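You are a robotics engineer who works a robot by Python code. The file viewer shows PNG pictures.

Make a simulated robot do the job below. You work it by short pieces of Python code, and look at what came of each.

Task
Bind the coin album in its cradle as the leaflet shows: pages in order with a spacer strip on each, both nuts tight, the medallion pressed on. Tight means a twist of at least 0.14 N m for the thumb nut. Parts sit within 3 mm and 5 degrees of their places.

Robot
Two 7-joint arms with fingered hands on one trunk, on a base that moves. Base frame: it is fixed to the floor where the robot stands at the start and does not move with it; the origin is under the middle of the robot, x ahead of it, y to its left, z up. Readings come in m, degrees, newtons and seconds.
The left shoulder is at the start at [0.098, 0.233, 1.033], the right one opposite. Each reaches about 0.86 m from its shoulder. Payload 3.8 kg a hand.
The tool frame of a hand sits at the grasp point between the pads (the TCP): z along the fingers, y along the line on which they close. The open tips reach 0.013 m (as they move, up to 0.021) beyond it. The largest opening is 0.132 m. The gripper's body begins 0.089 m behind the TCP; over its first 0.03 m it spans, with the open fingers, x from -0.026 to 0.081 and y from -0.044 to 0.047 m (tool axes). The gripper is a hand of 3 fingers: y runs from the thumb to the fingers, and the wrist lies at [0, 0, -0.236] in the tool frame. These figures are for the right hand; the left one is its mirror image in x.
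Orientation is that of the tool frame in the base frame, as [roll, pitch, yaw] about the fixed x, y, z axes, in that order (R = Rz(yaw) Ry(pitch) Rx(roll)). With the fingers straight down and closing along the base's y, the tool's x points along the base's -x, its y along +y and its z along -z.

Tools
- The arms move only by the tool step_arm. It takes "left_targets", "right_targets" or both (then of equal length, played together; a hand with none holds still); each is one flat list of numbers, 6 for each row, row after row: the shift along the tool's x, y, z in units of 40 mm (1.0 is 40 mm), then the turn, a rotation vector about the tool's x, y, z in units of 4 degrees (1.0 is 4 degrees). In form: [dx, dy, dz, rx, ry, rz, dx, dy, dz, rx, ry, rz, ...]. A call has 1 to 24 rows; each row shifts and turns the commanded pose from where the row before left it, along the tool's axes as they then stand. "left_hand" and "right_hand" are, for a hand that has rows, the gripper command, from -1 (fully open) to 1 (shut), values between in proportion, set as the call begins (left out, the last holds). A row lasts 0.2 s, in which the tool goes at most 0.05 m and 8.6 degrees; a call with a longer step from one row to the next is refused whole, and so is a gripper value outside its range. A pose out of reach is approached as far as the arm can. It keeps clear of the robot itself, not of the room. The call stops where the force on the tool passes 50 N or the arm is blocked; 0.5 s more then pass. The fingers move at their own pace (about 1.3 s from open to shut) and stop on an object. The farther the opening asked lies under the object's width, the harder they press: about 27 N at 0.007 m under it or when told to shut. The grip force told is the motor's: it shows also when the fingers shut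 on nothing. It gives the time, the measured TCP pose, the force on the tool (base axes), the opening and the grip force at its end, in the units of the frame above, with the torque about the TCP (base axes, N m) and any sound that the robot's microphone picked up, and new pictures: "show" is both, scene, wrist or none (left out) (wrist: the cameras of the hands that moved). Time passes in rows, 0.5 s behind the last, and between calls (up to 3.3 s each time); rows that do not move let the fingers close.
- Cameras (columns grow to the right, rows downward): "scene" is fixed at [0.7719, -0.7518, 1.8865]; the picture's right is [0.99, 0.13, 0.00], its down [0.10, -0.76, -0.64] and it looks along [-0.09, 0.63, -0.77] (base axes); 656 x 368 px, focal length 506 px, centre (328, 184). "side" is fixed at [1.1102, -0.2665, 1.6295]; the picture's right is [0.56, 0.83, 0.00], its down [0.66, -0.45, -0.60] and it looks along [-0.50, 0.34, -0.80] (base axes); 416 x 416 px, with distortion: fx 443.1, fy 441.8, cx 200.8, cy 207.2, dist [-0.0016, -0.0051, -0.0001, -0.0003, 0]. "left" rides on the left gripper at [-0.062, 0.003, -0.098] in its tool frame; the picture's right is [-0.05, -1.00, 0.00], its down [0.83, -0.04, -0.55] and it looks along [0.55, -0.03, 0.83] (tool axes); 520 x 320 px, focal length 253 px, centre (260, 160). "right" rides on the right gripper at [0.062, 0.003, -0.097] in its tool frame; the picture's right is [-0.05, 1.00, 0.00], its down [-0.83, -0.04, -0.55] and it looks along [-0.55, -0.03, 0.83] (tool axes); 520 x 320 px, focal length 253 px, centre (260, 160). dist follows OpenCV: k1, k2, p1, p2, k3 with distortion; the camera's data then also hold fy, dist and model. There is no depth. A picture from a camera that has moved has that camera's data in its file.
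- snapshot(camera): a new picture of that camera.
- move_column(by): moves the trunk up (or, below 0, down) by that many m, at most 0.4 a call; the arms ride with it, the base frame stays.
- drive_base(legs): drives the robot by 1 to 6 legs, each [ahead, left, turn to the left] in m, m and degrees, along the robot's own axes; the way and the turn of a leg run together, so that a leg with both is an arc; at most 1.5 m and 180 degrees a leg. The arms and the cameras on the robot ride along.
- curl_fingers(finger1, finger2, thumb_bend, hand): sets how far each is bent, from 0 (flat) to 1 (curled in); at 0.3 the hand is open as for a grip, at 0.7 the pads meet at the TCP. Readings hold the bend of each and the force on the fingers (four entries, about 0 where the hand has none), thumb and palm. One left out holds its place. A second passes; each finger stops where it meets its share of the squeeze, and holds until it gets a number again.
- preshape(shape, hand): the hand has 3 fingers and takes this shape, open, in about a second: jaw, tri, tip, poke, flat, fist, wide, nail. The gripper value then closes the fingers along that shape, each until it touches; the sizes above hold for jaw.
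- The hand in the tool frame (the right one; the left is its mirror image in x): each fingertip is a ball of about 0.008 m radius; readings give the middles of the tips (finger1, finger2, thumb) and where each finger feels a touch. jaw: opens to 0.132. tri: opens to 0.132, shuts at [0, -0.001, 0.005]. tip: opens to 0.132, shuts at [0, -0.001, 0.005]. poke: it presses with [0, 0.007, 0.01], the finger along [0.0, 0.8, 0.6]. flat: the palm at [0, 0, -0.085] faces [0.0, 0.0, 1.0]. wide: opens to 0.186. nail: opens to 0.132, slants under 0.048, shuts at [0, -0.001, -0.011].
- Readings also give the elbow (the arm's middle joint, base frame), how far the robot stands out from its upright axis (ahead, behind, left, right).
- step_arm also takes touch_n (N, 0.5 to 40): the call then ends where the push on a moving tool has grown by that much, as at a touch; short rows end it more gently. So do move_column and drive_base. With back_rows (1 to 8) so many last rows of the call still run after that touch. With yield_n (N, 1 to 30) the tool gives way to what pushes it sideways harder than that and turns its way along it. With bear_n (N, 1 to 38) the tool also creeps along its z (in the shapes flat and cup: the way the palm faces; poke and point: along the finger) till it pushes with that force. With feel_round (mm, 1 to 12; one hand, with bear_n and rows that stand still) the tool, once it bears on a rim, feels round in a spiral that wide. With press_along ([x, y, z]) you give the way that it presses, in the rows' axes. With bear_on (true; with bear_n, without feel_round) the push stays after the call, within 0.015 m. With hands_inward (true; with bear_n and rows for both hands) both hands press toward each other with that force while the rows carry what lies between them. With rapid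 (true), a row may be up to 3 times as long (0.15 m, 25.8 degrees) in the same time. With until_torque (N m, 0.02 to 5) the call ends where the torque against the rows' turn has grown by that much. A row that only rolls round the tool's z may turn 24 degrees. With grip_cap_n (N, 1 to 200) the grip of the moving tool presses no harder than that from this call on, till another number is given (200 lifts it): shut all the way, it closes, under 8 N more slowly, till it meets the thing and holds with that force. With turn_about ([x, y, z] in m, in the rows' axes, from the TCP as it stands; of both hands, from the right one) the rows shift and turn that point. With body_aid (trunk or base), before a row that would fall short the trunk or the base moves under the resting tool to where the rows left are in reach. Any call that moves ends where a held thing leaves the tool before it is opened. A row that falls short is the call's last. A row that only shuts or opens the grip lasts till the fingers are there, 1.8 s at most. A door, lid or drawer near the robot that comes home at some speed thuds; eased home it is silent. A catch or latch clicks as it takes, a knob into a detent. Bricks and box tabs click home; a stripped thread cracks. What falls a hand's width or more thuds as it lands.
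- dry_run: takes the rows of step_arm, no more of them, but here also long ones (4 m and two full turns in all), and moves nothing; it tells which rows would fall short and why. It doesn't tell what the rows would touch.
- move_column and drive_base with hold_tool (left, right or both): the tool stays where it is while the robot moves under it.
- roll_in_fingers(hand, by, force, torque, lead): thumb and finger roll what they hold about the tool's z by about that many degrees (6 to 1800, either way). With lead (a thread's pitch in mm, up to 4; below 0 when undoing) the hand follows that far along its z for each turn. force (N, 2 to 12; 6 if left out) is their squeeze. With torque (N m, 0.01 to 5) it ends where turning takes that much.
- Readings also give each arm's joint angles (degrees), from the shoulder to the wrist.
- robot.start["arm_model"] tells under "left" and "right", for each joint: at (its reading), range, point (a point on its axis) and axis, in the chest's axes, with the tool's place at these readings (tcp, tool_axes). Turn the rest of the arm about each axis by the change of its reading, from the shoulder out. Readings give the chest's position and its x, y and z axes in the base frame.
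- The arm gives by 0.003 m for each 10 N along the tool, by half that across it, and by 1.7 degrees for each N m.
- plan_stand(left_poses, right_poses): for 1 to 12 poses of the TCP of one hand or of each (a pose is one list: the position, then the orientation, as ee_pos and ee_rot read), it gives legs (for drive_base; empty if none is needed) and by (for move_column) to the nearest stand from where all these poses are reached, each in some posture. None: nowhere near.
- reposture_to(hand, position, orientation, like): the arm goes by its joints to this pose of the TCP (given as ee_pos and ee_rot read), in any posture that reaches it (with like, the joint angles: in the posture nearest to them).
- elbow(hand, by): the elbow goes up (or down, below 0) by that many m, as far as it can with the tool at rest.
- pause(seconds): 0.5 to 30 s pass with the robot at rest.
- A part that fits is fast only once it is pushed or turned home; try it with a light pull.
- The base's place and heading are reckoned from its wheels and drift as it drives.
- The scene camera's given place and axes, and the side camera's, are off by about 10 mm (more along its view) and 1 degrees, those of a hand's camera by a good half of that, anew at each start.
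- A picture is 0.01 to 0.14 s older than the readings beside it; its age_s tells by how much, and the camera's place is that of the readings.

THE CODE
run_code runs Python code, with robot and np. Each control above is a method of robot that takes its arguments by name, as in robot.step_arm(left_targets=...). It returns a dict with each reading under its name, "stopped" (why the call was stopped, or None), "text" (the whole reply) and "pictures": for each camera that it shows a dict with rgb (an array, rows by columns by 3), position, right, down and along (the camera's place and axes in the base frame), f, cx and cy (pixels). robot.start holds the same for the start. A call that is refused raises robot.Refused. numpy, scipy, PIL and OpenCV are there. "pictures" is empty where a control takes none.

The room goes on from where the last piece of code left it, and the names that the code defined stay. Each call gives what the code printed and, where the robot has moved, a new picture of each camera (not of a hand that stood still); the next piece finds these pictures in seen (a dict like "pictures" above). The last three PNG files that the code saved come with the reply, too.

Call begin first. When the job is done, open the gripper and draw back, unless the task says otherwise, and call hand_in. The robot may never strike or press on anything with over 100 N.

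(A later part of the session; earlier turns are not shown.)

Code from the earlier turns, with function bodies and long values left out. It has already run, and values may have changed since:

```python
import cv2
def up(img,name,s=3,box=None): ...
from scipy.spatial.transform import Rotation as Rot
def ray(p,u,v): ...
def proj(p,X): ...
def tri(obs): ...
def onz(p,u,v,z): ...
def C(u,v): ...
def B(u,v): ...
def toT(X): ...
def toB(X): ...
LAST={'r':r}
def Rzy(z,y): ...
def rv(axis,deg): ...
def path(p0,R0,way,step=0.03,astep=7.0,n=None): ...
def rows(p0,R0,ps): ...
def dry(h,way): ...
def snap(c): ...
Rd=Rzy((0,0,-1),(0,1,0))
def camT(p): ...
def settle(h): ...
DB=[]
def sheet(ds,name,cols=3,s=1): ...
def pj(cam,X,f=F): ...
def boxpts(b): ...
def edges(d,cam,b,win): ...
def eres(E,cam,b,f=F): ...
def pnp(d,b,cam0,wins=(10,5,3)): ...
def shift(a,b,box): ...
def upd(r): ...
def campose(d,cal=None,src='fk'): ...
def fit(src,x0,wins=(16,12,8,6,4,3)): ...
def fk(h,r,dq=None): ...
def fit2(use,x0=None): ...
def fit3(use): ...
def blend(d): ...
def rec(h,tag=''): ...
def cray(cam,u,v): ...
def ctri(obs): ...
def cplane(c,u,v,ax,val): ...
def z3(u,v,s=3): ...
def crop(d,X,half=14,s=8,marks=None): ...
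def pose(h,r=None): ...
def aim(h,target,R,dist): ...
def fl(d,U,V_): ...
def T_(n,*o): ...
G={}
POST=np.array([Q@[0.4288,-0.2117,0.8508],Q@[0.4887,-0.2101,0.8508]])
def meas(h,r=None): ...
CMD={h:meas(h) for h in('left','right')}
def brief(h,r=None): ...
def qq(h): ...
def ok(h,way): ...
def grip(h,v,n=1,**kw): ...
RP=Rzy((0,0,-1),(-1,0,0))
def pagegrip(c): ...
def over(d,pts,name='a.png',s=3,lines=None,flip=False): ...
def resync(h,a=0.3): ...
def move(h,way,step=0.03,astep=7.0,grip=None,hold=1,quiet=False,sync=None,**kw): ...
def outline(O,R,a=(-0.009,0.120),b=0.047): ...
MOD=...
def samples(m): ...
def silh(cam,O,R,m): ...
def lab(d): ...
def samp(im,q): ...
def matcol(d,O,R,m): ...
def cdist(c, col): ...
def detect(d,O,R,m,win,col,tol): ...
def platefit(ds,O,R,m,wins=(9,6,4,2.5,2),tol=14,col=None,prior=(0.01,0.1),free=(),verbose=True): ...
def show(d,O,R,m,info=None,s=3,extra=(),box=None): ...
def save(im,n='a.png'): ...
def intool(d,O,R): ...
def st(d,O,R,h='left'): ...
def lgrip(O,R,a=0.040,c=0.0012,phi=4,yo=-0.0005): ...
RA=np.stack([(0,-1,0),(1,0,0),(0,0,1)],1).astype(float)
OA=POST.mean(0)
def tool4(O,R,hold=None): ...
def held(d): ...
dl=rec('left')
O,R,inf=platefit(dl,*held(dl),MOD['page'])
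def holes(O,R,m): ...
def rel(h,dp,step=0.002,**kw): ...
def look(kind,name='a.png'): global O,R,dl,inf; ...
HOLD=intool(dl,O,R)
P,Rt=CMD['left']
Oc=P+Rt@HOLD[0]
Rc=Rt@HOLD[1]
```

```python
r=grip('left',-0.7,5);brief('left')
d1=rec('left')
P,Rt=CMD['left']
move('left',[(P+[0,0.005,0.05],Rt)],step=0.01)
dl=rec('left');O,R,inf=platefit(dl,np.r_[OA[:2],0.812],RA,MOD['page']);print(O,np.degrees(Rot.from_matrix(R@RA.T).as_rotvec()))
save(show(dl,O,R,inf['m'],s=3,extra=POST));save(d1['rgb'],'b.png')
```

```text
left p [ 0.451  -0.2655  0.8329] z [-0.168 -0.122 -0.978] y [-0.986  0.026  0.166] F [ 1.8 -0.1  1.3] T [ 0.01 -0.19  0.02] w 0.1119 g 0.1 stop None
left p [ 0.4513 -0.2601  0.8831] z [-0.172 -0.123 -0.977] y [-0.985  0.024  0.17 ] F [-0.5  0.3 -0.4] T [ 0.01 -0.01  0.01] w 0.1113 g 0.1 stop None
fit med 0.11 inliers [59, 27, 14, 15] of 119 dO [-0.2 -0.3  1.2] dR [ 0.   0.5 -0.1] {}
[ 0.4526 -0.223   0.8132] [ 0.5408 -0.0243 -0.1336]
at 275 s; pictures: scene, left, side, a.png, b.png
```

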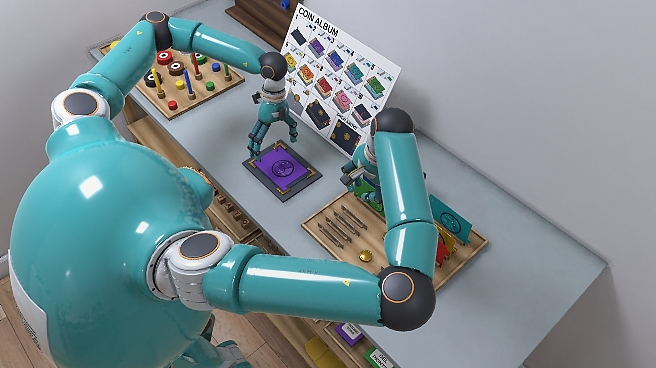

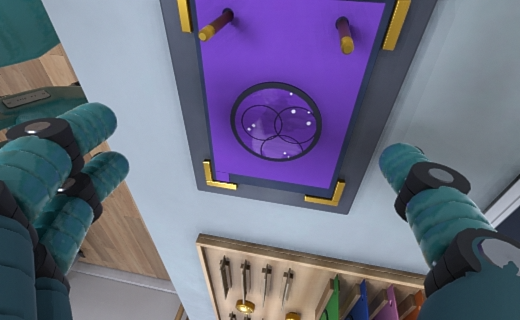

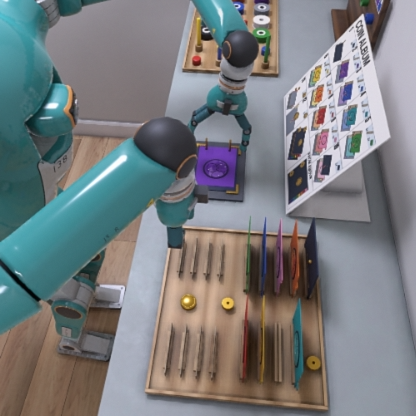

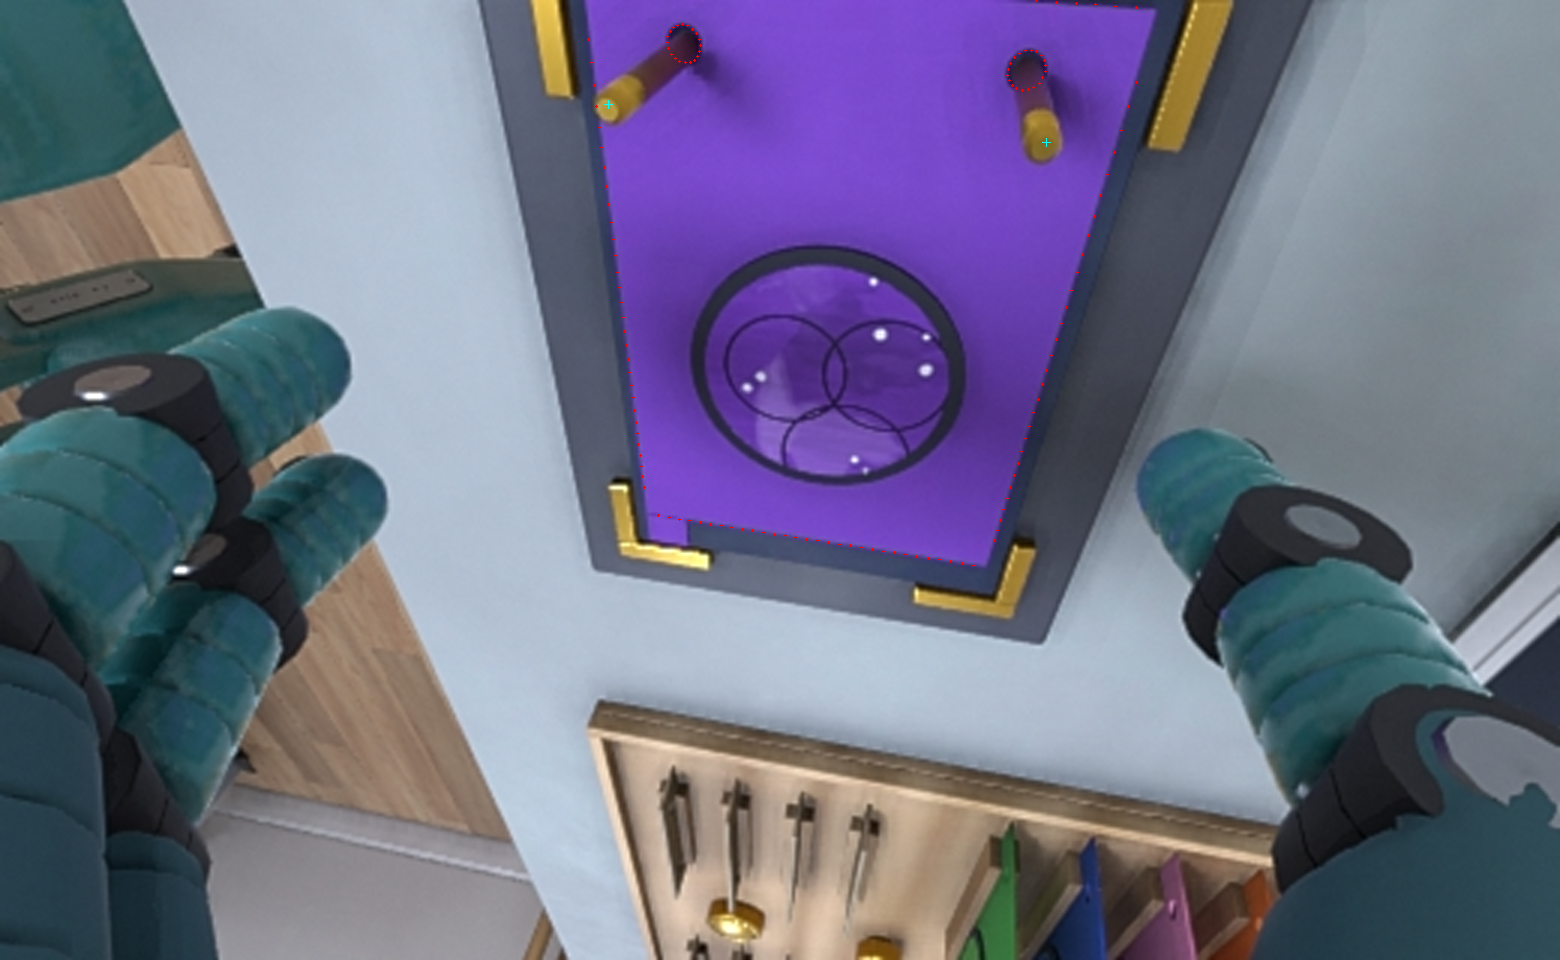

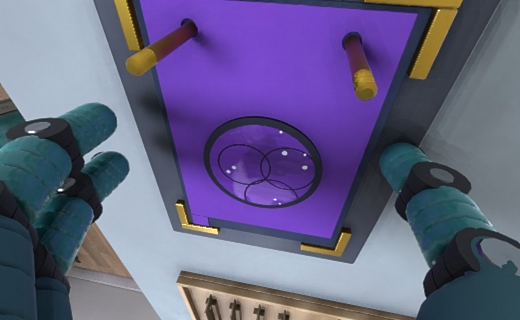

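```python
move('left',[((0.45,-0.20,0.97),None),((0.42,0.06,1.06),Rzy((0.1,0,-1),(0,1,0)))]);qq('left')
def stripgrip(n):
    g=(G[n+'l']+G[n+'r'])/2;g[2]=0.8266;return g
def pick(g,depth=0.0,gv=0.86,high=0.07,name='a.png',marks=()):
    move('right',[(g+[0,0,high],RP),(g+[0,0,0.022],RP)],grip=gv,hold=1,quiet=True)
    move('right',[(g+[0,0,0.012],RP)],quiet=True,sync=0.6)
    move('right',[(g+[0,0,-depth],RP)],step=0.003,touch_n=3)
    d=rec('right');print(d['r']['right_fingertips'],d['r']['right_finger forces']);over(d,list(marks),name,2);return d
g=stripgrip('L0')+[0.0003,0,0.0005]
move('right',[((0.42,-0.56,1.0),RP)])
pick(g,marks=[G['L0l'],G['L0r'],G['L1l'],G['L1r']]);
```

```text
left p [0.4181 0.0607 1.0577] z [ 0.096 -0.004 -0.995] y [-0.001  1.    -0.004] F [-0.1  0.3  0.7] T [0.01 0.01 0.  ] w 0.1113 g 0.1 stop None
    q [91.4, 106.5, -64.1, 103.6, -73.5, 90.6, -68.1] elbow [0.114 0.142 1.252]
right p [ 0.4219 -0.5596  1.0006] z [-0.007 -0.001 -1.   ] y [-1.     0.001  0.007] F [ 0.1  0.6 -0.4] T [-0.01 -0.01 -0.01] w 0.0163 g 0.0 stop None
right p [ 0.4033 -0.5466  0.8259] z [-0.001  0.003 -1.   ] y [-1.    -0.003  0.001] F [-0.3  0.1  0.9] T [-0.03 -0.01 -0.04] w 0.0099 g 0.0 stop None
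[[0.0113, 0.0123, 0.0049], [-0.0119, 0.0126, 0.0047], [0.0002, -0.013, 0.0028]] [0.1, 0.1, 0.0, 0.0, 0.0, 0.0]
at 286 s; pictures: scene, right, left, side, a.png
```

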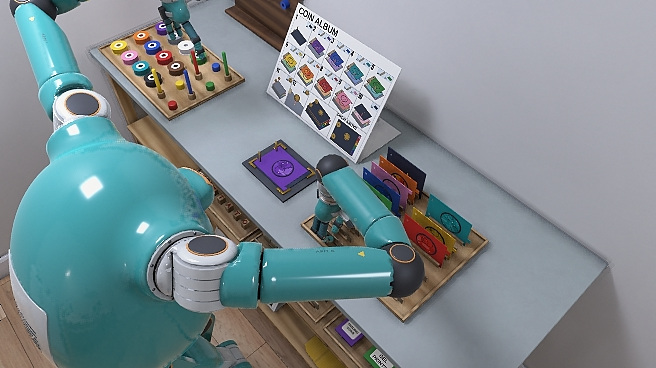

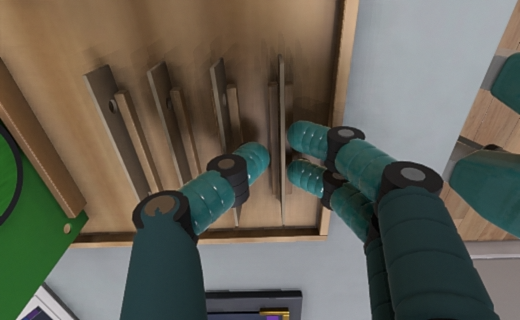

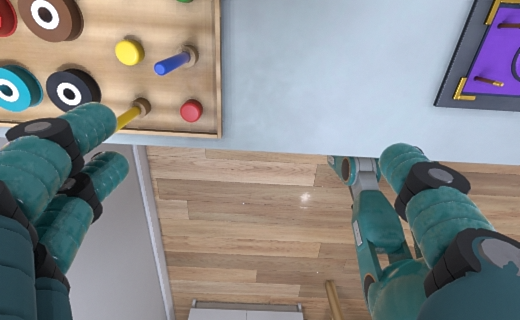

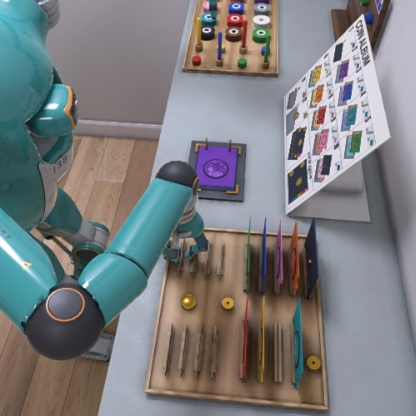

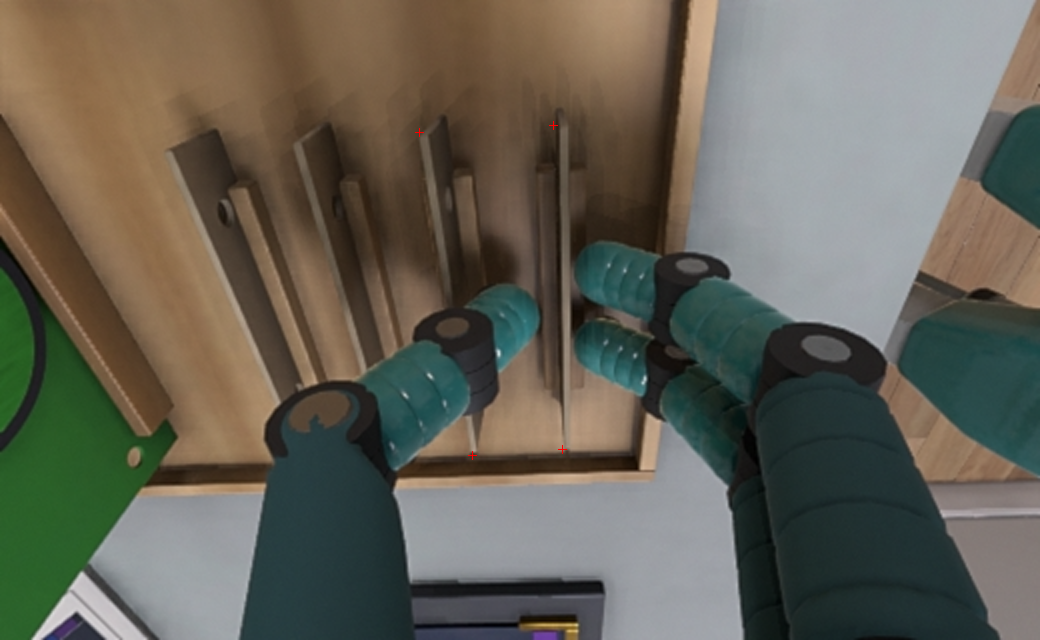

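```python
rel('right',(-1.3,0,0.3),quiet=True)
r=grip('right',1.0,3,grip_cap_n=15);brief('right');print(r['right_fingertips'],r['right_finger forces'])
rel('right',(0,0,25),step=0.005,touch_n=6)
d1=rec('right')
RLAY=rv((1,0,0),25)@Rd;PLAY=np.array([0.43,-0.075,0.8205])
way=[((0.40,-0.53,0.93),RP),((0.41,-0.30,0.95),rv((1,0,0),20)@Rd),(PLAY+[0,0,0.10],RLAY),(PLAY+[0,0,0.02],RLAY)]
print(ok('right',way))
save(d1['rgb'])
```

```text
right p [ 0.4017 -0.5464  0.8272] z [-0.001  0.003 -1.   ] y [-1.    -0.003  0.001] F [-2.4 -0.2  0.4] T [-0.02  0.04 -0.03] w 0.0 g 15.2 stop None
[[0.0118, 0.0076, 0.0047], [-0.0119, 0.007, 0.0053], [0.0008, -0.0067, 0.0025]] [6.5, 6.4, 0.0, 0.1, 11.7, 0.0]
right p [ 0.4019 -0.5464  0.8529] z [-0.001  0.003 -1.   ] y [-1.    -0.002  0.001] F [-0.2 -0.2 -0.9] T [0.01 0.01 0.04] w 0.0 g 14.6 stop None
(True, 'every row is in reach')
at 289 s; pictures: scene, right, side, a.png
```

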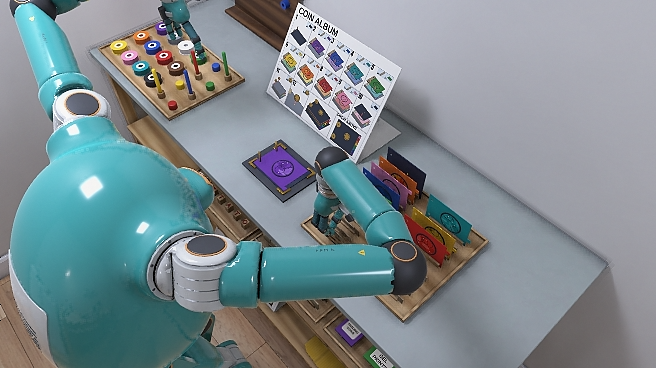

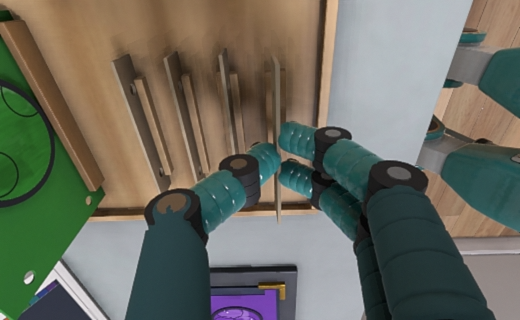

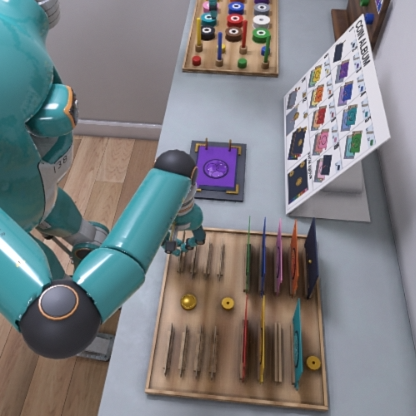

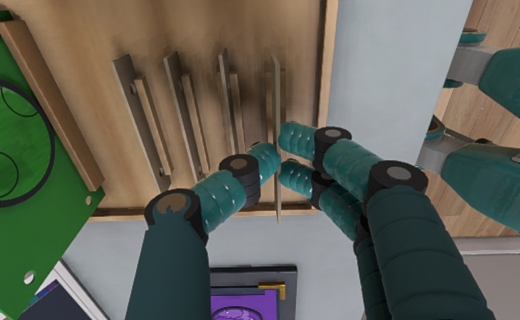

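```python
move('right',way,step=0.025);qq('right')
move('right',[(PLAY+[0,0,0.008],RLAY)],step=0.006,quiet=True,sync=0.6)
move('right',[(PLAY,RLAY)],step=0.002,touch_n=2)
d=rec('right');print(d['r']['right_finger forces']);over(d,[],'a.png',2);
```

```text
right p [ 0.432  -0.0764  0.8408] z [-0.002  0.417 -0.909] y [-0.003  0.909  0.417] F [-0.4 -0.7 -0.6] T [ 0.01 -0.02 -0.01] w 0.0 g 15.3 stop None
    q [100.3, -12.0, -69.5, 38.6, 84.2, -62.0, -23.3] elbow [ 0.302 -0.443  1.092]
right p [ 0.4296 -0.0744  0.8209] z [-0.     0.424 -0.906] y [0.004 0.906 0.424] F [ 0.   0.3 -0.3] T [-0.01 -0.01  0.02] w 0.0 g 14.7 stop None
[6.4, 6.5, 0.1, 0.0, 12.9, 0.1]
at 299 s; pictures: scene, right, side, a.png
```

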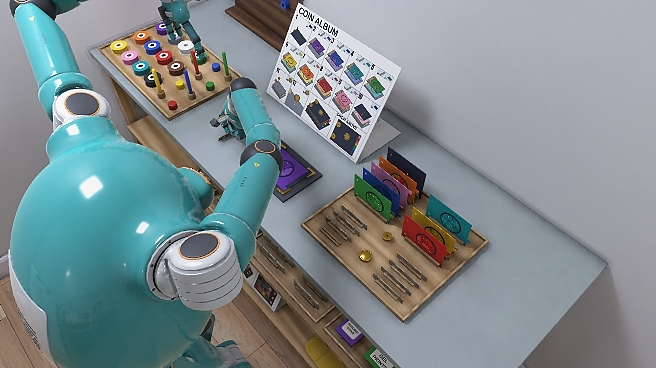

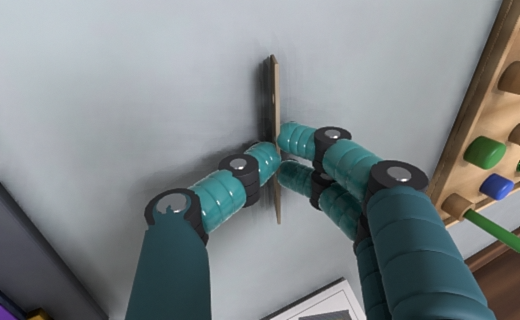

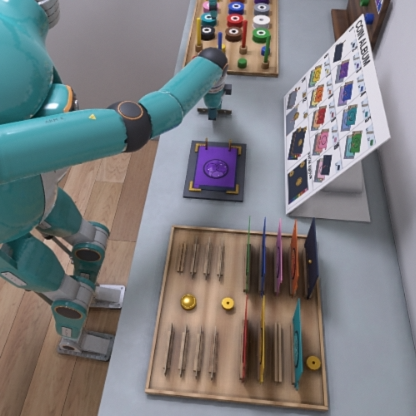

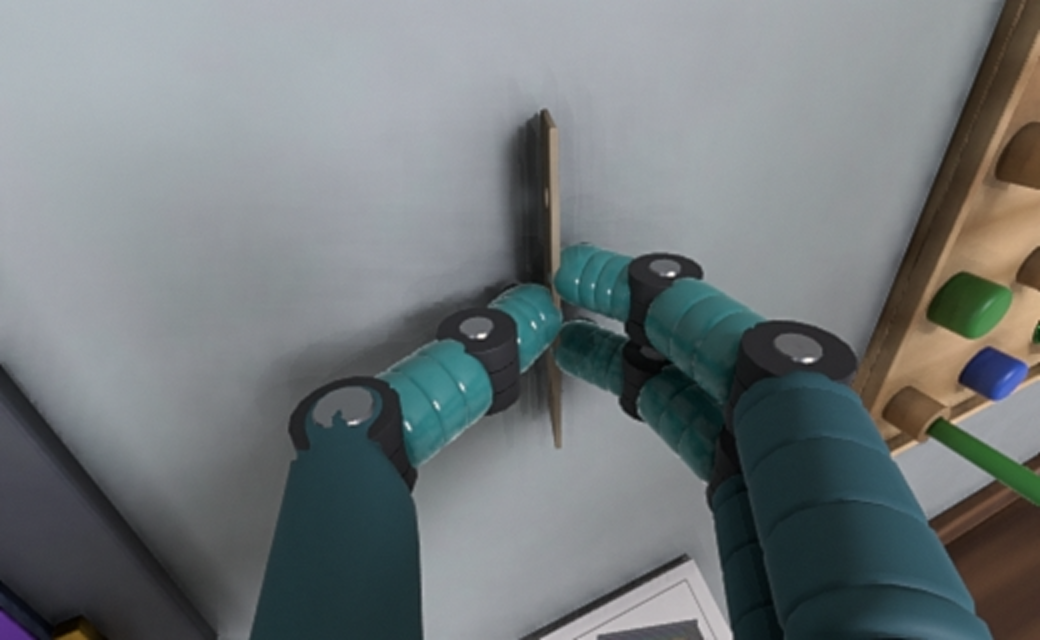

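```python
r=grip('right',0.85,3);brief('right')
P,Rt=CMD['right']
move('right',[(P+[0,-0.008,0.006],Rt),(P+[0,-0.012,0.03],Rt)],step=0.003,quiet=True,hold=0)
d=rec('right')
move('right',[(P+[0,-0.03,0.11],Rt),((0.42,-0.45,1.0),rv((1,0,0),15)@Rd)],quiet=True)
upd(robot.preshape(shape='nail',hand='left'))
print(ok('left',[((0.43,-0.08,0.88),Rd),((0.43,-0.08,0.80),Rd)]))
move('left',[((0.43,-0.06,0.95),Rd),((0.43,-0.08,0.85),Rd)],grip=0.5);qq('left')
dl=rec('left');print(dl['r']['left_fingertips'])
RS0=RA.copy();O,R,inf=platefit(dl,np.array([0.43,-0.078,0.802]),RA,MOD['strip'],wins=(14,10,6,3,2),tol=10,prior=(0.02,0.1))
print(O,np.degrees(Rot.from_matrix(R@RA.T).as_rotvec()))
save(show(dl,O,R,inf['m'],s=3));save(d['rgb'],'b.png')
```

```text
right p [ 0.4298 -0.0742  0.8213] z [ 0.001  0.424 -0.906] y [0.004 0.906 0.424] F [ 0.4 -0.5  0.9] T [0.02 0.01 0.  ] w 0.0094 g 0.1 stop None
(True, 'every row is in reach')
left p [ 0.4321 -0.0801  0.8511] z [ 0.001  0.001 -1.   ] y [-0.001  1.     0.001] F [ 0.4 -0.   0.2] T [-0.01  0.01  0.  ] w 0.0339 g 0.1 stop None
    q [83.6, 83.2, -78.5, 112.6, -91.0, 72.5, -40.6] elbow [0.224 0.116 1.175]
[[-0.0123, 0.0246, -0.0108], [0.0126, 0.0253, -0.0111], [0.0005, -0.0261, -0.0122]]
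fit med 0.24 inliers [8, 60, 11, 17] of 108 dO [-5.3  8.9 -4.5] dR [-2.3 -0.1 -0.3] {}
[ 0.4389 -0.0727  0.7975] [-0.0718  2.2968 -0.2966]
at 310 s; pictures: scene, right, left, side, a.png, b.png
```

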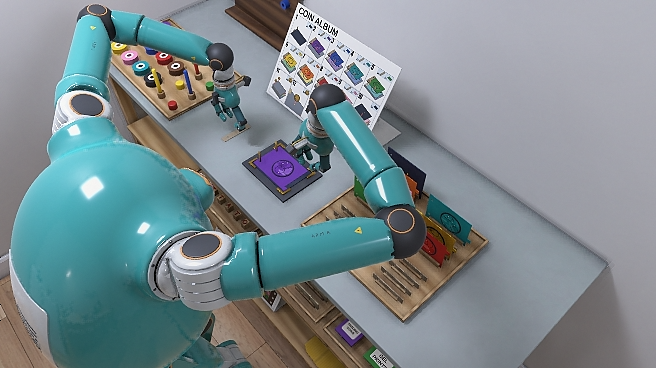

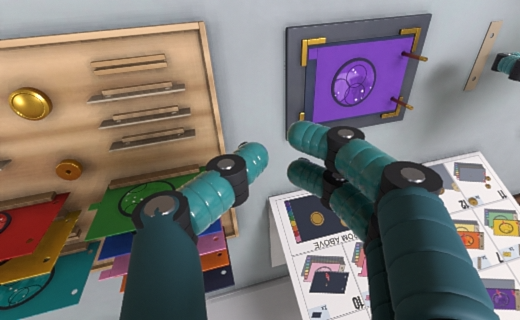

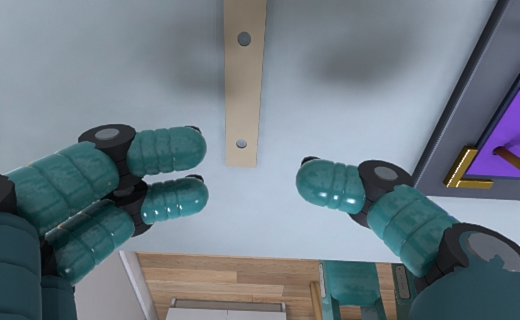

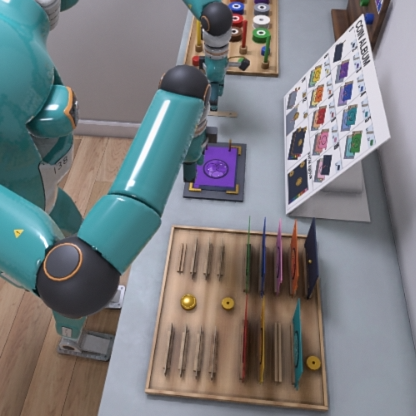

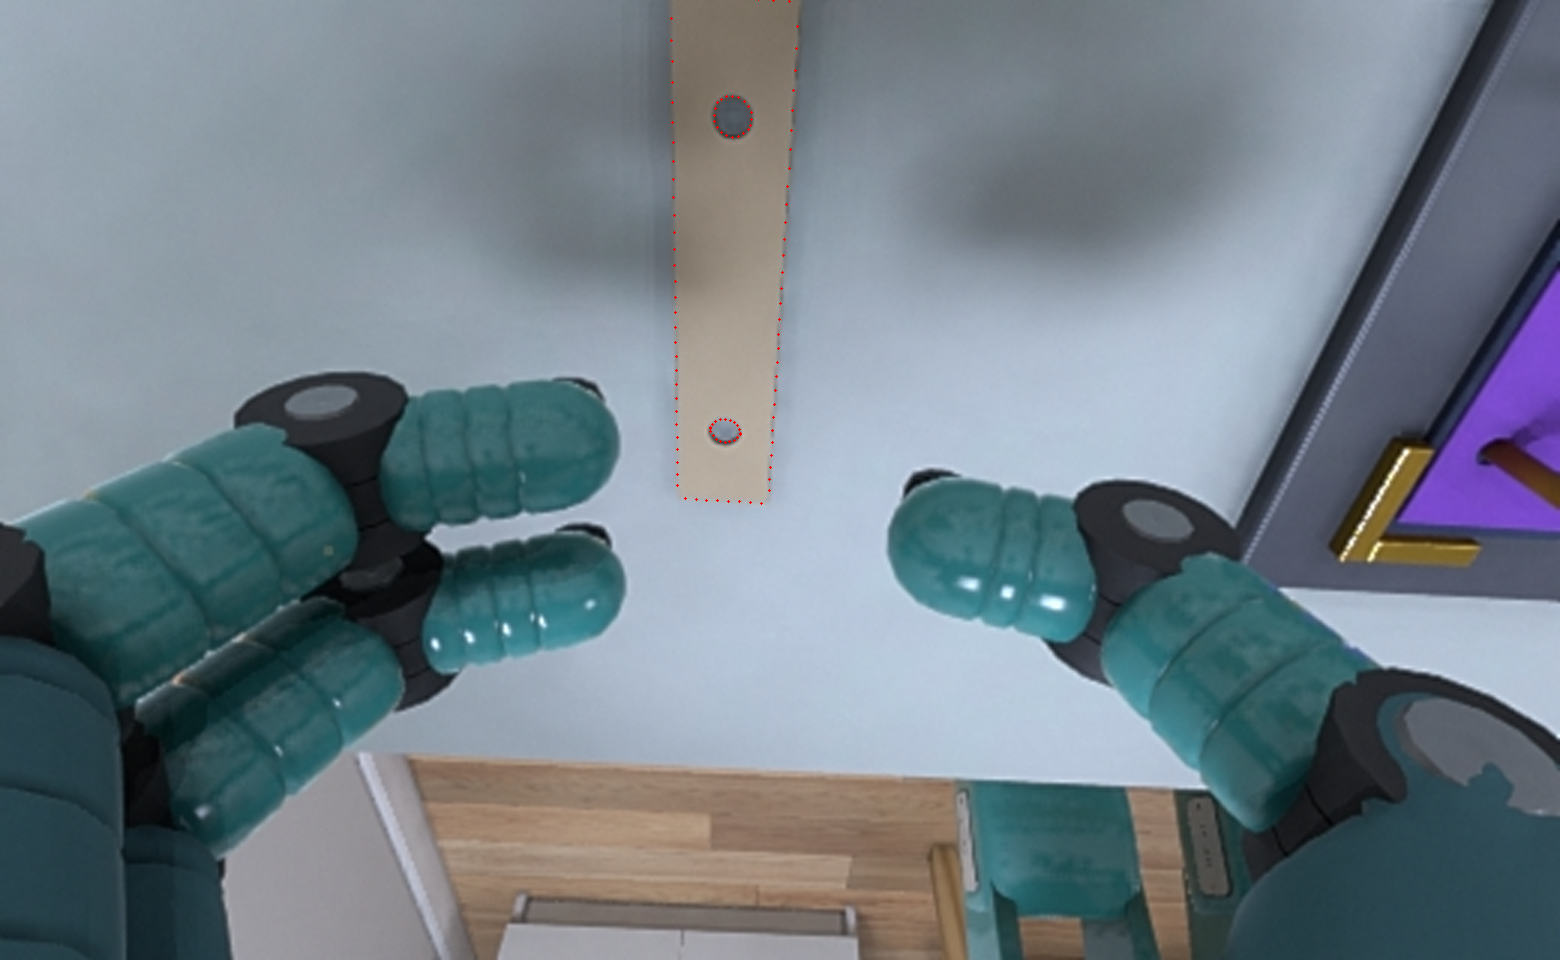

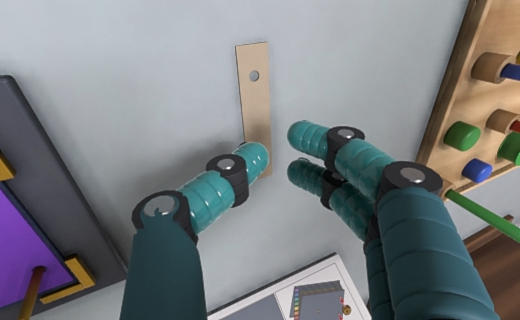

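```python
MOD['strip'].update(a0=-0.0099,a1=0.0099,b=0.04735,hb=0.02965,r=0.00304,t=0.0004)
O,R,inf=platefit(dl,O,RA,MOD['strip'],wins=(5,3,2),tol=10,prior=(0.02,0.01));print(O,np.degrees(Rot.from_matrix(R@RA.T).as_rotvec()))
def yawof(R):return np.degrees(np.arctan2(R[1,1],R[0,1]))
Rn=rv((0,0,1),yawof(R))@Rd
move('left',[(np.r_[O[0],O[1]+0.0005,0.812],Rn)],step=0.008,grip=0.54)
dl=rec('left');print(dl['r']['left_fingertips'])
O,R,inf=platefit(dl,O,R,MOD['strip'],wins=(6,3,2),tol=10,prior=(0.02,0.01));print(O,np.degrees(Rot.from_matrix(R@RA.T).as_rotvec()))
platefit(dl,O,R,MOD['strip'],wins=(2,2),tol=10,prior=(0.02,0.01),free=('a0','a1','b','r','t'))
save(show(dl,O,R,inf['m'],s=3))
```

```text
fit med 0.22 inliers [8, 60, 10, 10] of 108 dO [0.1 0.4 2.1] dR [-0.7 -0.  -0.4] {}
[ 0.4393 -0.0727  0.7996] [-0.0221  0.6938 -0.398 ]
left p [ 0.4388 -0.0724  0.8121] z [ 0.    -0.001 -1.   ] y [ 0.006  1.    -0.001] F [0.7 0.2 0.3] T [ 0.02  0.   -0.01] w 0.0306 g 0.0 stop None
[[-0.0123, 0.0246, -0.0108], [0.0117, 0.0229, -0.0112], [-0.0002, -0.024, -0.0124]]
numpy/_core/fromnumeric.py:3860: RuntimeWarning: Mean of empty slice.
  return _methods._mean(a, axis=axis, dtype=dtype,
numpy/_core/_methods.py:144: RuntimeWarning: invalid value encountered in scalar divide
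  ret = ret.dtype.type(ret / rcount)
fit med nan inliers [0, 0, 0, 0] of 0 dO [0. 0. 0.] dR [0. 0. 0.] {}
[ 0.4393 -0.0727  0.7996] [-0.0221  0.6938 -0.398 ]
fit med nan inliers [0, 0, 0, 0] of 0 dO [0. 0. 0.] dR [0. 0. 0.] {'a0': np.float64(-0.0099), 'a1': np.float64(0.0099), 'b': np.float64(0.04735), 'r': np.float64(0.00304), 't': np.float64(0.0004)}
at 312 s; pictures: scene, left, side, a.png
```

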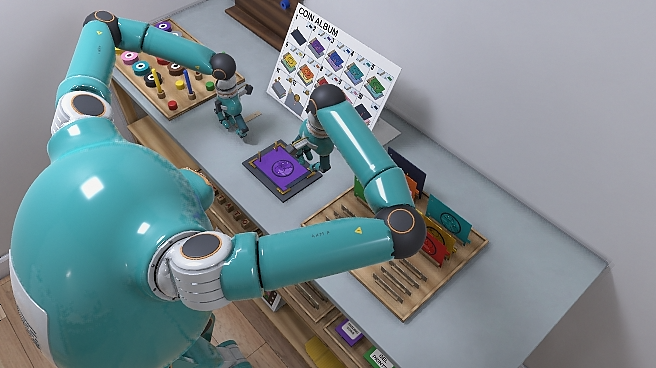

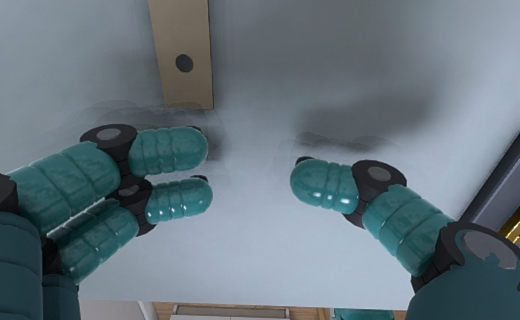

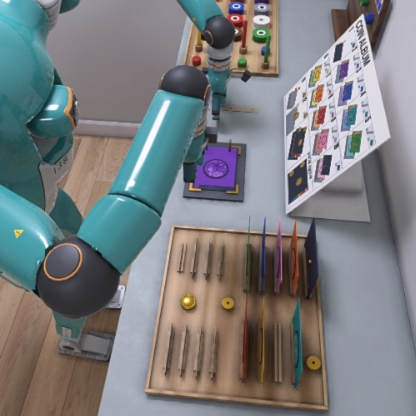

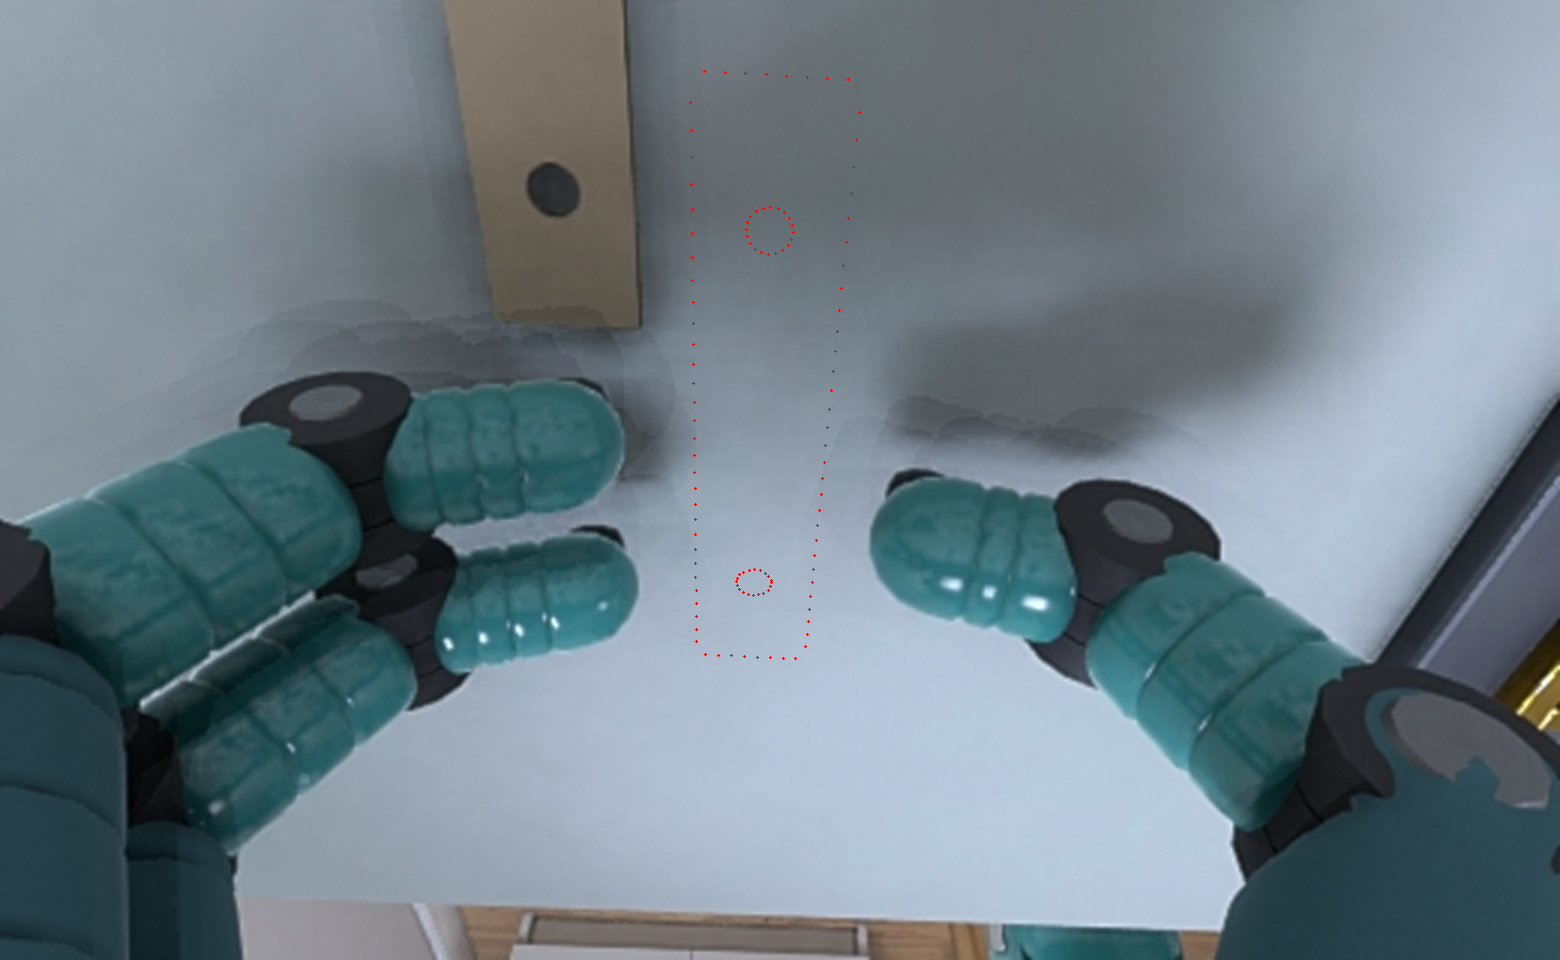

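```python
print(LAST['r']['text'])
O1,R1,_=platefit(d,np.array([0.43,-0.075,0.802]),RA,MOD['strip'],wins=(14,10,6,3,2),tol=10,prior=(0.02,0.02));print('at release',O1,yawof(R1))
for i in range(3):
    dl=rec('left');print(LAST['r']['clock'],shift(DB[-2]['rgb'],dl['rgb'],(150,30,230,120)) if DB[-2]['h']=='left' else '',cplane(dl,184,63,2,0.801))
    upd(robot.pause(seconds=1.5))
up(snap('side')['rgb'],'a.png',6,(170,70,290,200))
```

```text
clock: 311.9
left_ee_pos: [0.3294, 0.2991, 0.8119]
left_ee_rot: [-179.9, 0.1, -128.8]
left_contact_force: [0.3, 0.7, 0.3]
left_wrist_torque: [0.01, 0.02, -0.01]
left_width: 0.0306
left_finger_force: 0.0
left_shape: nail
left_bend: [0.66, 0.66, 0.5]
left_finger forces: [0.0, 0.0, 0.1, 0.0, 0.1, 0.1]
left_fingertips: [[-0.0123, 0.0246, -0.0108], [0.0117, 0.0229, -0.0112], [-0.0002, -0.024, -0.0124]]
left_joint angles: [79.8, 80.5, -79.8, 108.6, -94.0, 68.8, -42.7]
left_elbow: [0.055, 0.2514, 1.159]
right_ee_pos: [0.6156, 0.0481, 0.9994]
right_ee_rot: [164.7, 0.0, -128.5]
right_contact_force: [0.4, -0.5, 0.0]
right_wrist_torque: [0.02, -0.01, 0.01]
right_width: 0.0095
right_finger_force: 0.1
right_shape: jaw
right_bend: [0.67, 0.67, 0.67]
right_finger forces: [0.0, 0.0, 0.1, 0.0, 0.0, 0.0]
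right_fingertips: [[0.0119, 0.0135, 0.0049], [-0.0126, 0.0135, 0.0048], [0.0002, -0.0142, 0.0036]]
right_joint angles: [97.0, 56.4, -60.0, 112.7, 99.8, -84.0, -11.9]
right_elbow: [0.8274, -0.2364, 1.1784]
left joints allow a turn about the tool's z of: [130.0, -210.0]
trunk travel left (down, up): [-0.445, 0.037]
robot x, y, heading: [0.3094, -0.2481, 51.2]
stands out: [0.531, 0.28, 0.583, 0.463]
chest position: [0.3133, -0.2407, 1.1481]
chest axes: [[0.6004, 0.7469, -0.2857], [-0.7794, 0.6265, 0.0], [0.179, 0.2226, 0.9583]]
fit med 0.16 inliers [13, 48, 14, 0] of 82 dO [ 2.   1.3 -0. ] dR [ 0.  -3.3 -0.5] {}
at release [ 0.4313 -0.077   0.802 ] -0.5407016554264084
311.9 [0.0153 0.0008] [ 0.4731 -0.0463  0.801 ]
313.4 [-0.3844 -0.0857] [ 0.4729 -0.0466  0.801 ]
314.9 [ 0.0159 -0.0254] [ 0.4729 -0.0466  0.801 ]
at 316 s; pictures: scene, side, a.png
```

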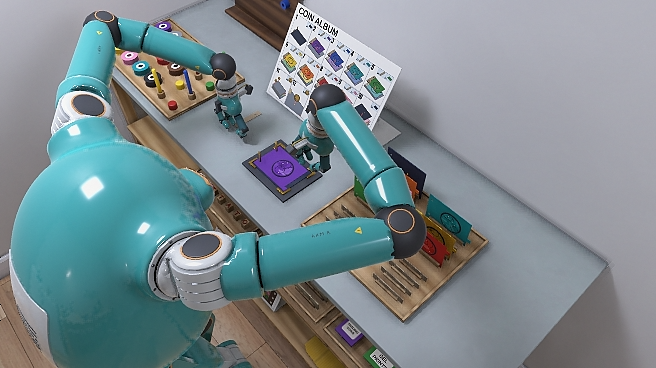

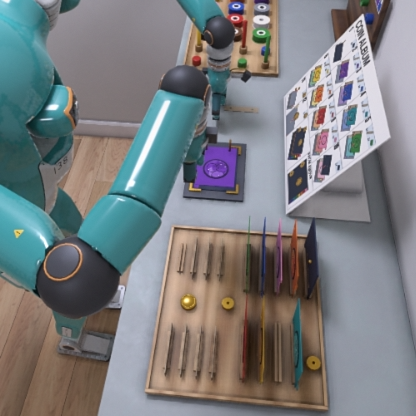

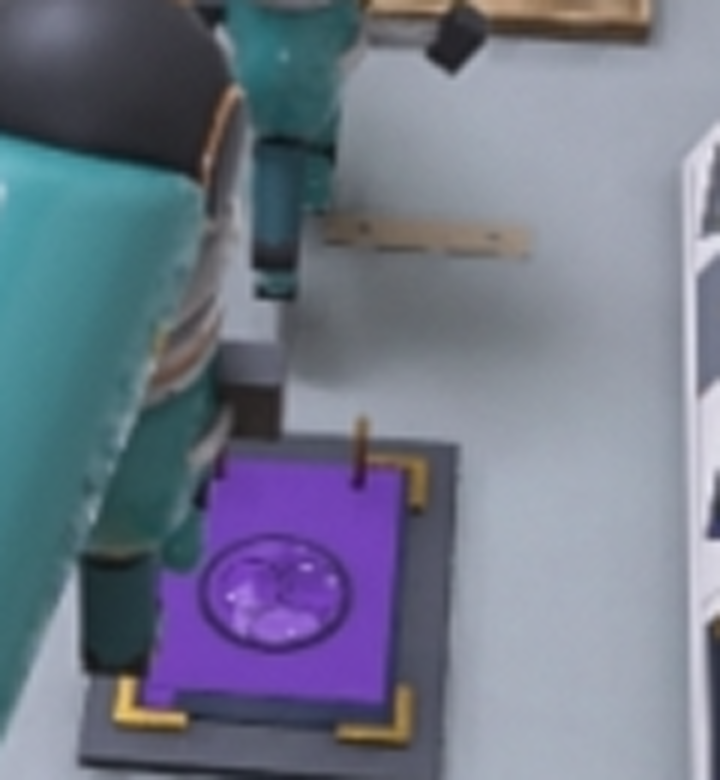

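```python
move('left',[((0.44,-0.07,0.835),Rd),((0.503,-0.046,0.835),Rd)],step=0.01)
dl=rec('left');O,R,inf=platefit(dl,np.array([0.503,-0.046,0.801]),RA,MOD['strip'],wins=(14,10,6,3,2),tol=10,prior=(0.02,0.03));print(O,yawof(R))
im1=show(dl,O,R,inf['m'],s=2)
Rn=rv((0,0,1),yawof(R))@Rd
move('left',[(np.r_[O[0],O[1],0.812],Rn)],step=0.006)
dl=rec('left');O,R,inf=platefit(dl,O,R,MOD['strip'],wins=(6,3,2),tol=10,prior=(0.02,0.02));print(O,yawof(R))
platefit(dl,O,R,MOD['strip'],wins=(2,2),tol=10,prior=(0.02,0.01),free=('a0','a1','b','r','t'))
save(np.vstack([im1,show(dl,O,R,inf['m'],s=2)]))
```

```text
left p [ 0.5037 -0.0464  0.8346] z [ 0.    -0.001 -1.   ] y [ 0.001  1.    -0.001] F [-0.4 -0.7 -0.6] T [-0.02  0.01  0.  ] w 0.0306 g 0.0 stop None
fit med 0.22 inliers [16, 59, 11, 7] of 116 dO [ 0.3  0.8 -0.8] dR [-0.8 -0.1 -0.5] {}
[ 0.5038 -0.0463  0.8002] -0.5207426829785057
left p [ 0.5037 -0.0459  0.8117] z [-0.001  0.    -1.   ] y [0.009 1.    0.   ] F [-0.   1.1  1.1] T [0.   0.01 0.01] w 0.0306 g 0.1 stop None
fit med 0.25 inliers [16, 60, 11, 8] of 116 dO [-0.3 -0.5 -0.6] dR [-0.2 -0.  -0.1] {}
[ 0.5033 -0.046   0.7996] -0.5718125336144777
fit med 0.09 inliers [16, 60, 20, 20] of 116 dO [0.  0.4 1.5] dR [ 1.1  0.  -0.1] {'a0': np.float64(-0.00969), 'a1': np.float64(0.00973), 'b': np.float64(0.04723), 'r': np.float64(0.00327), 't': np.float64(0.0001)}
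at 320 s; pictures: scene, left, side, a.png
```

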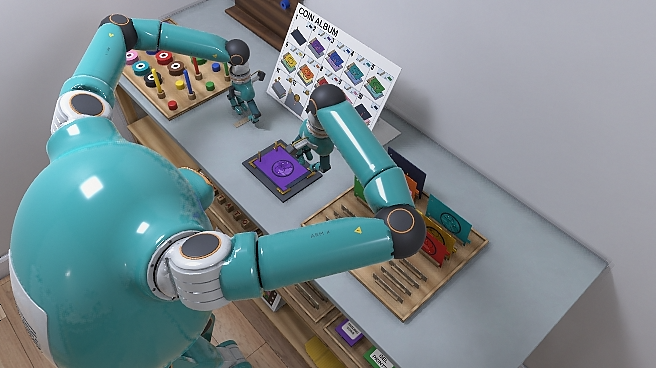

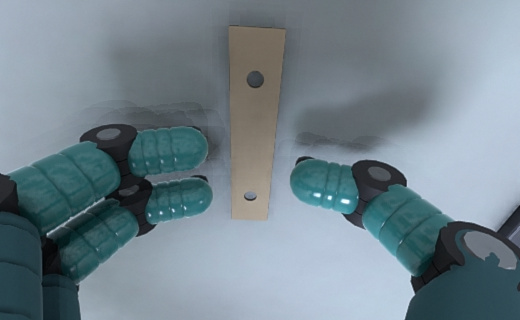

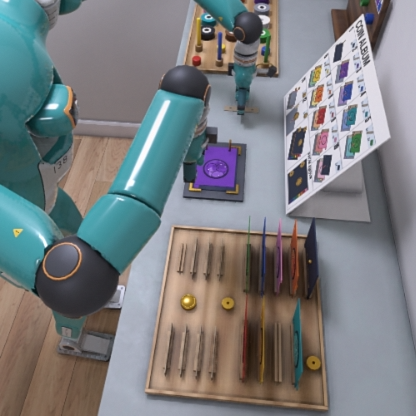

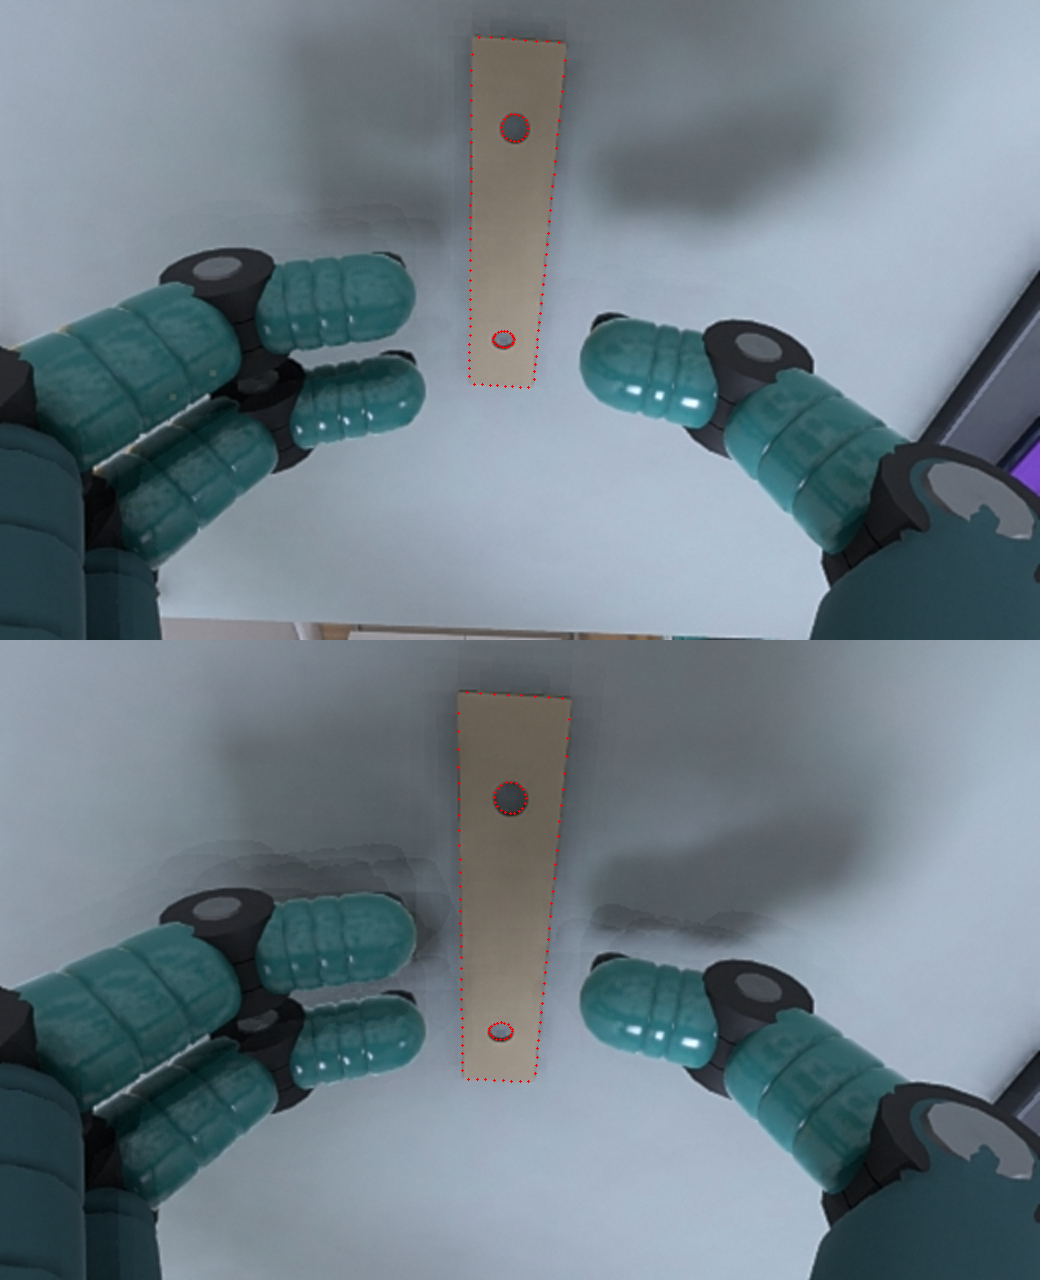

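```python
MOD['strip'].update(a0=-0.0097,a1=0.0097,b=0.04723,r=0.00327,t=0.0001)
move('left',[(np.r_[O[0],O[1],0.803],Rn)],step=0.003,touch_n=3)
r=upd(robot.step_arm(left_targets=[0]*6*5,bear_n=3));brief('left');print(r['left_fingertips'],r.get('left_touch'))
r=upd(robot.step_arm(left_targets=[0]*6*5,bear_n=3,left_hand=1.0,grip_cap_n=5));brief('left');print(r['left_fingertips'],r.get('left_touch'),r['left_finger forces'])
d1=rec('left')
CMD['left']=meas('left')
rel('left',(0,0,24),step=0.008)
r=LAST['r'];print(r['left_fingertips'],r.get('left_touch'),r['left_finger forces'])
dl=rec('left');O,R,inf=platefit(dl,O+[0,0,0.025],R,MOD['strip'],wins=(10,6,3,2),tol=10,prior=(0.02,0.03))
o,r_=intool(dl,O,R);print(o,np.degrees(Rot.from_matrix(dl['Rb']@r_@RA.T).as_rotvec()))
save(np.vstack([cv2.resize(d1['rgb'],None,fx=2,fy=2),show(dl,O,R,inf['m'],s=2)]))
```

```text
left p [ 0.5024 -0.0467  0.803 ] z [-0.001 -0.001 -1.   ] y [ 0.009  1.    -0.001] F [-0.2  0.7  0.5] T [ 0.02 -0.02 -0.01] w 0.0306 g 0.2 stop None
left p [ 0.5022 -0.047   0.7969] z [-0.001  0.    -1.   ] y [0.009 1.    0.   ] F [-0.3 -0.3  0.5] T [ 0.01 -0.02 -0.02] w 0.0306 g 0.1 stop None
[[-0.0123, 0.0246, -0.0108], [0.0117, 0.0229, -0.0112], [-0.0002, -0.024, -0.0124]] [None, [0.0119, 0.0178, -0.0035], None]
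left p [ 0.5026 -0.0474  0.7971] z [ 0. -0. -1.] y [ 0.01  1.   -0.  ] F [-0.5  0.4  3.9] T [-0.02 -0.   -0.02] w 0.0132 g 4.9 stop None
[[-0.0114, 0.0144, -0.0104], [0.0125, 0.0141, -0.0111], [-0.0008, -0.0171, -0.0124]] [[-0.0121, 0.0092, -0.0028], [0.0114, 0.0091, -0.0042], [0.0006, -0.0128, -0.0033]] [2.2, 2.9, 0.0, 0.0, 5.3, 0.1]
left p [ 0.5027 -0.0467  0.82  ] z [ 0.001  0.    -1.   ] y [0.009 1.    0.   ] F [-0.3  0.  -0.6] T [-0.02  0.03 -0.03] w 0.0126 g 5.4 stop None
[[-0.0114, 0.0144, -0.0104], [0.0125, 0.0141, -0.0111], [-0.0008, -0.0171, -0.0124]] [[-0.0128, 0.0074, -0.0024], [0.0105, 0.008, -0.0047], [0.0007, -0.0119, -0.0032]] [1.7, 2.5, 0.0, 0.1, 4.1, 0.1]
fit med 0.16 inliers [16, 46, 19, 20] of 106 dO [ 2.4  0.5 -0.2] dR [ 1.2  0.3 -0.1] {}
[-0.0012 -0.0015 -0.0043] [ 0.1136 -0.2549 -0.6274]
at 325 s; pictures: scene, left, side, a.png
```

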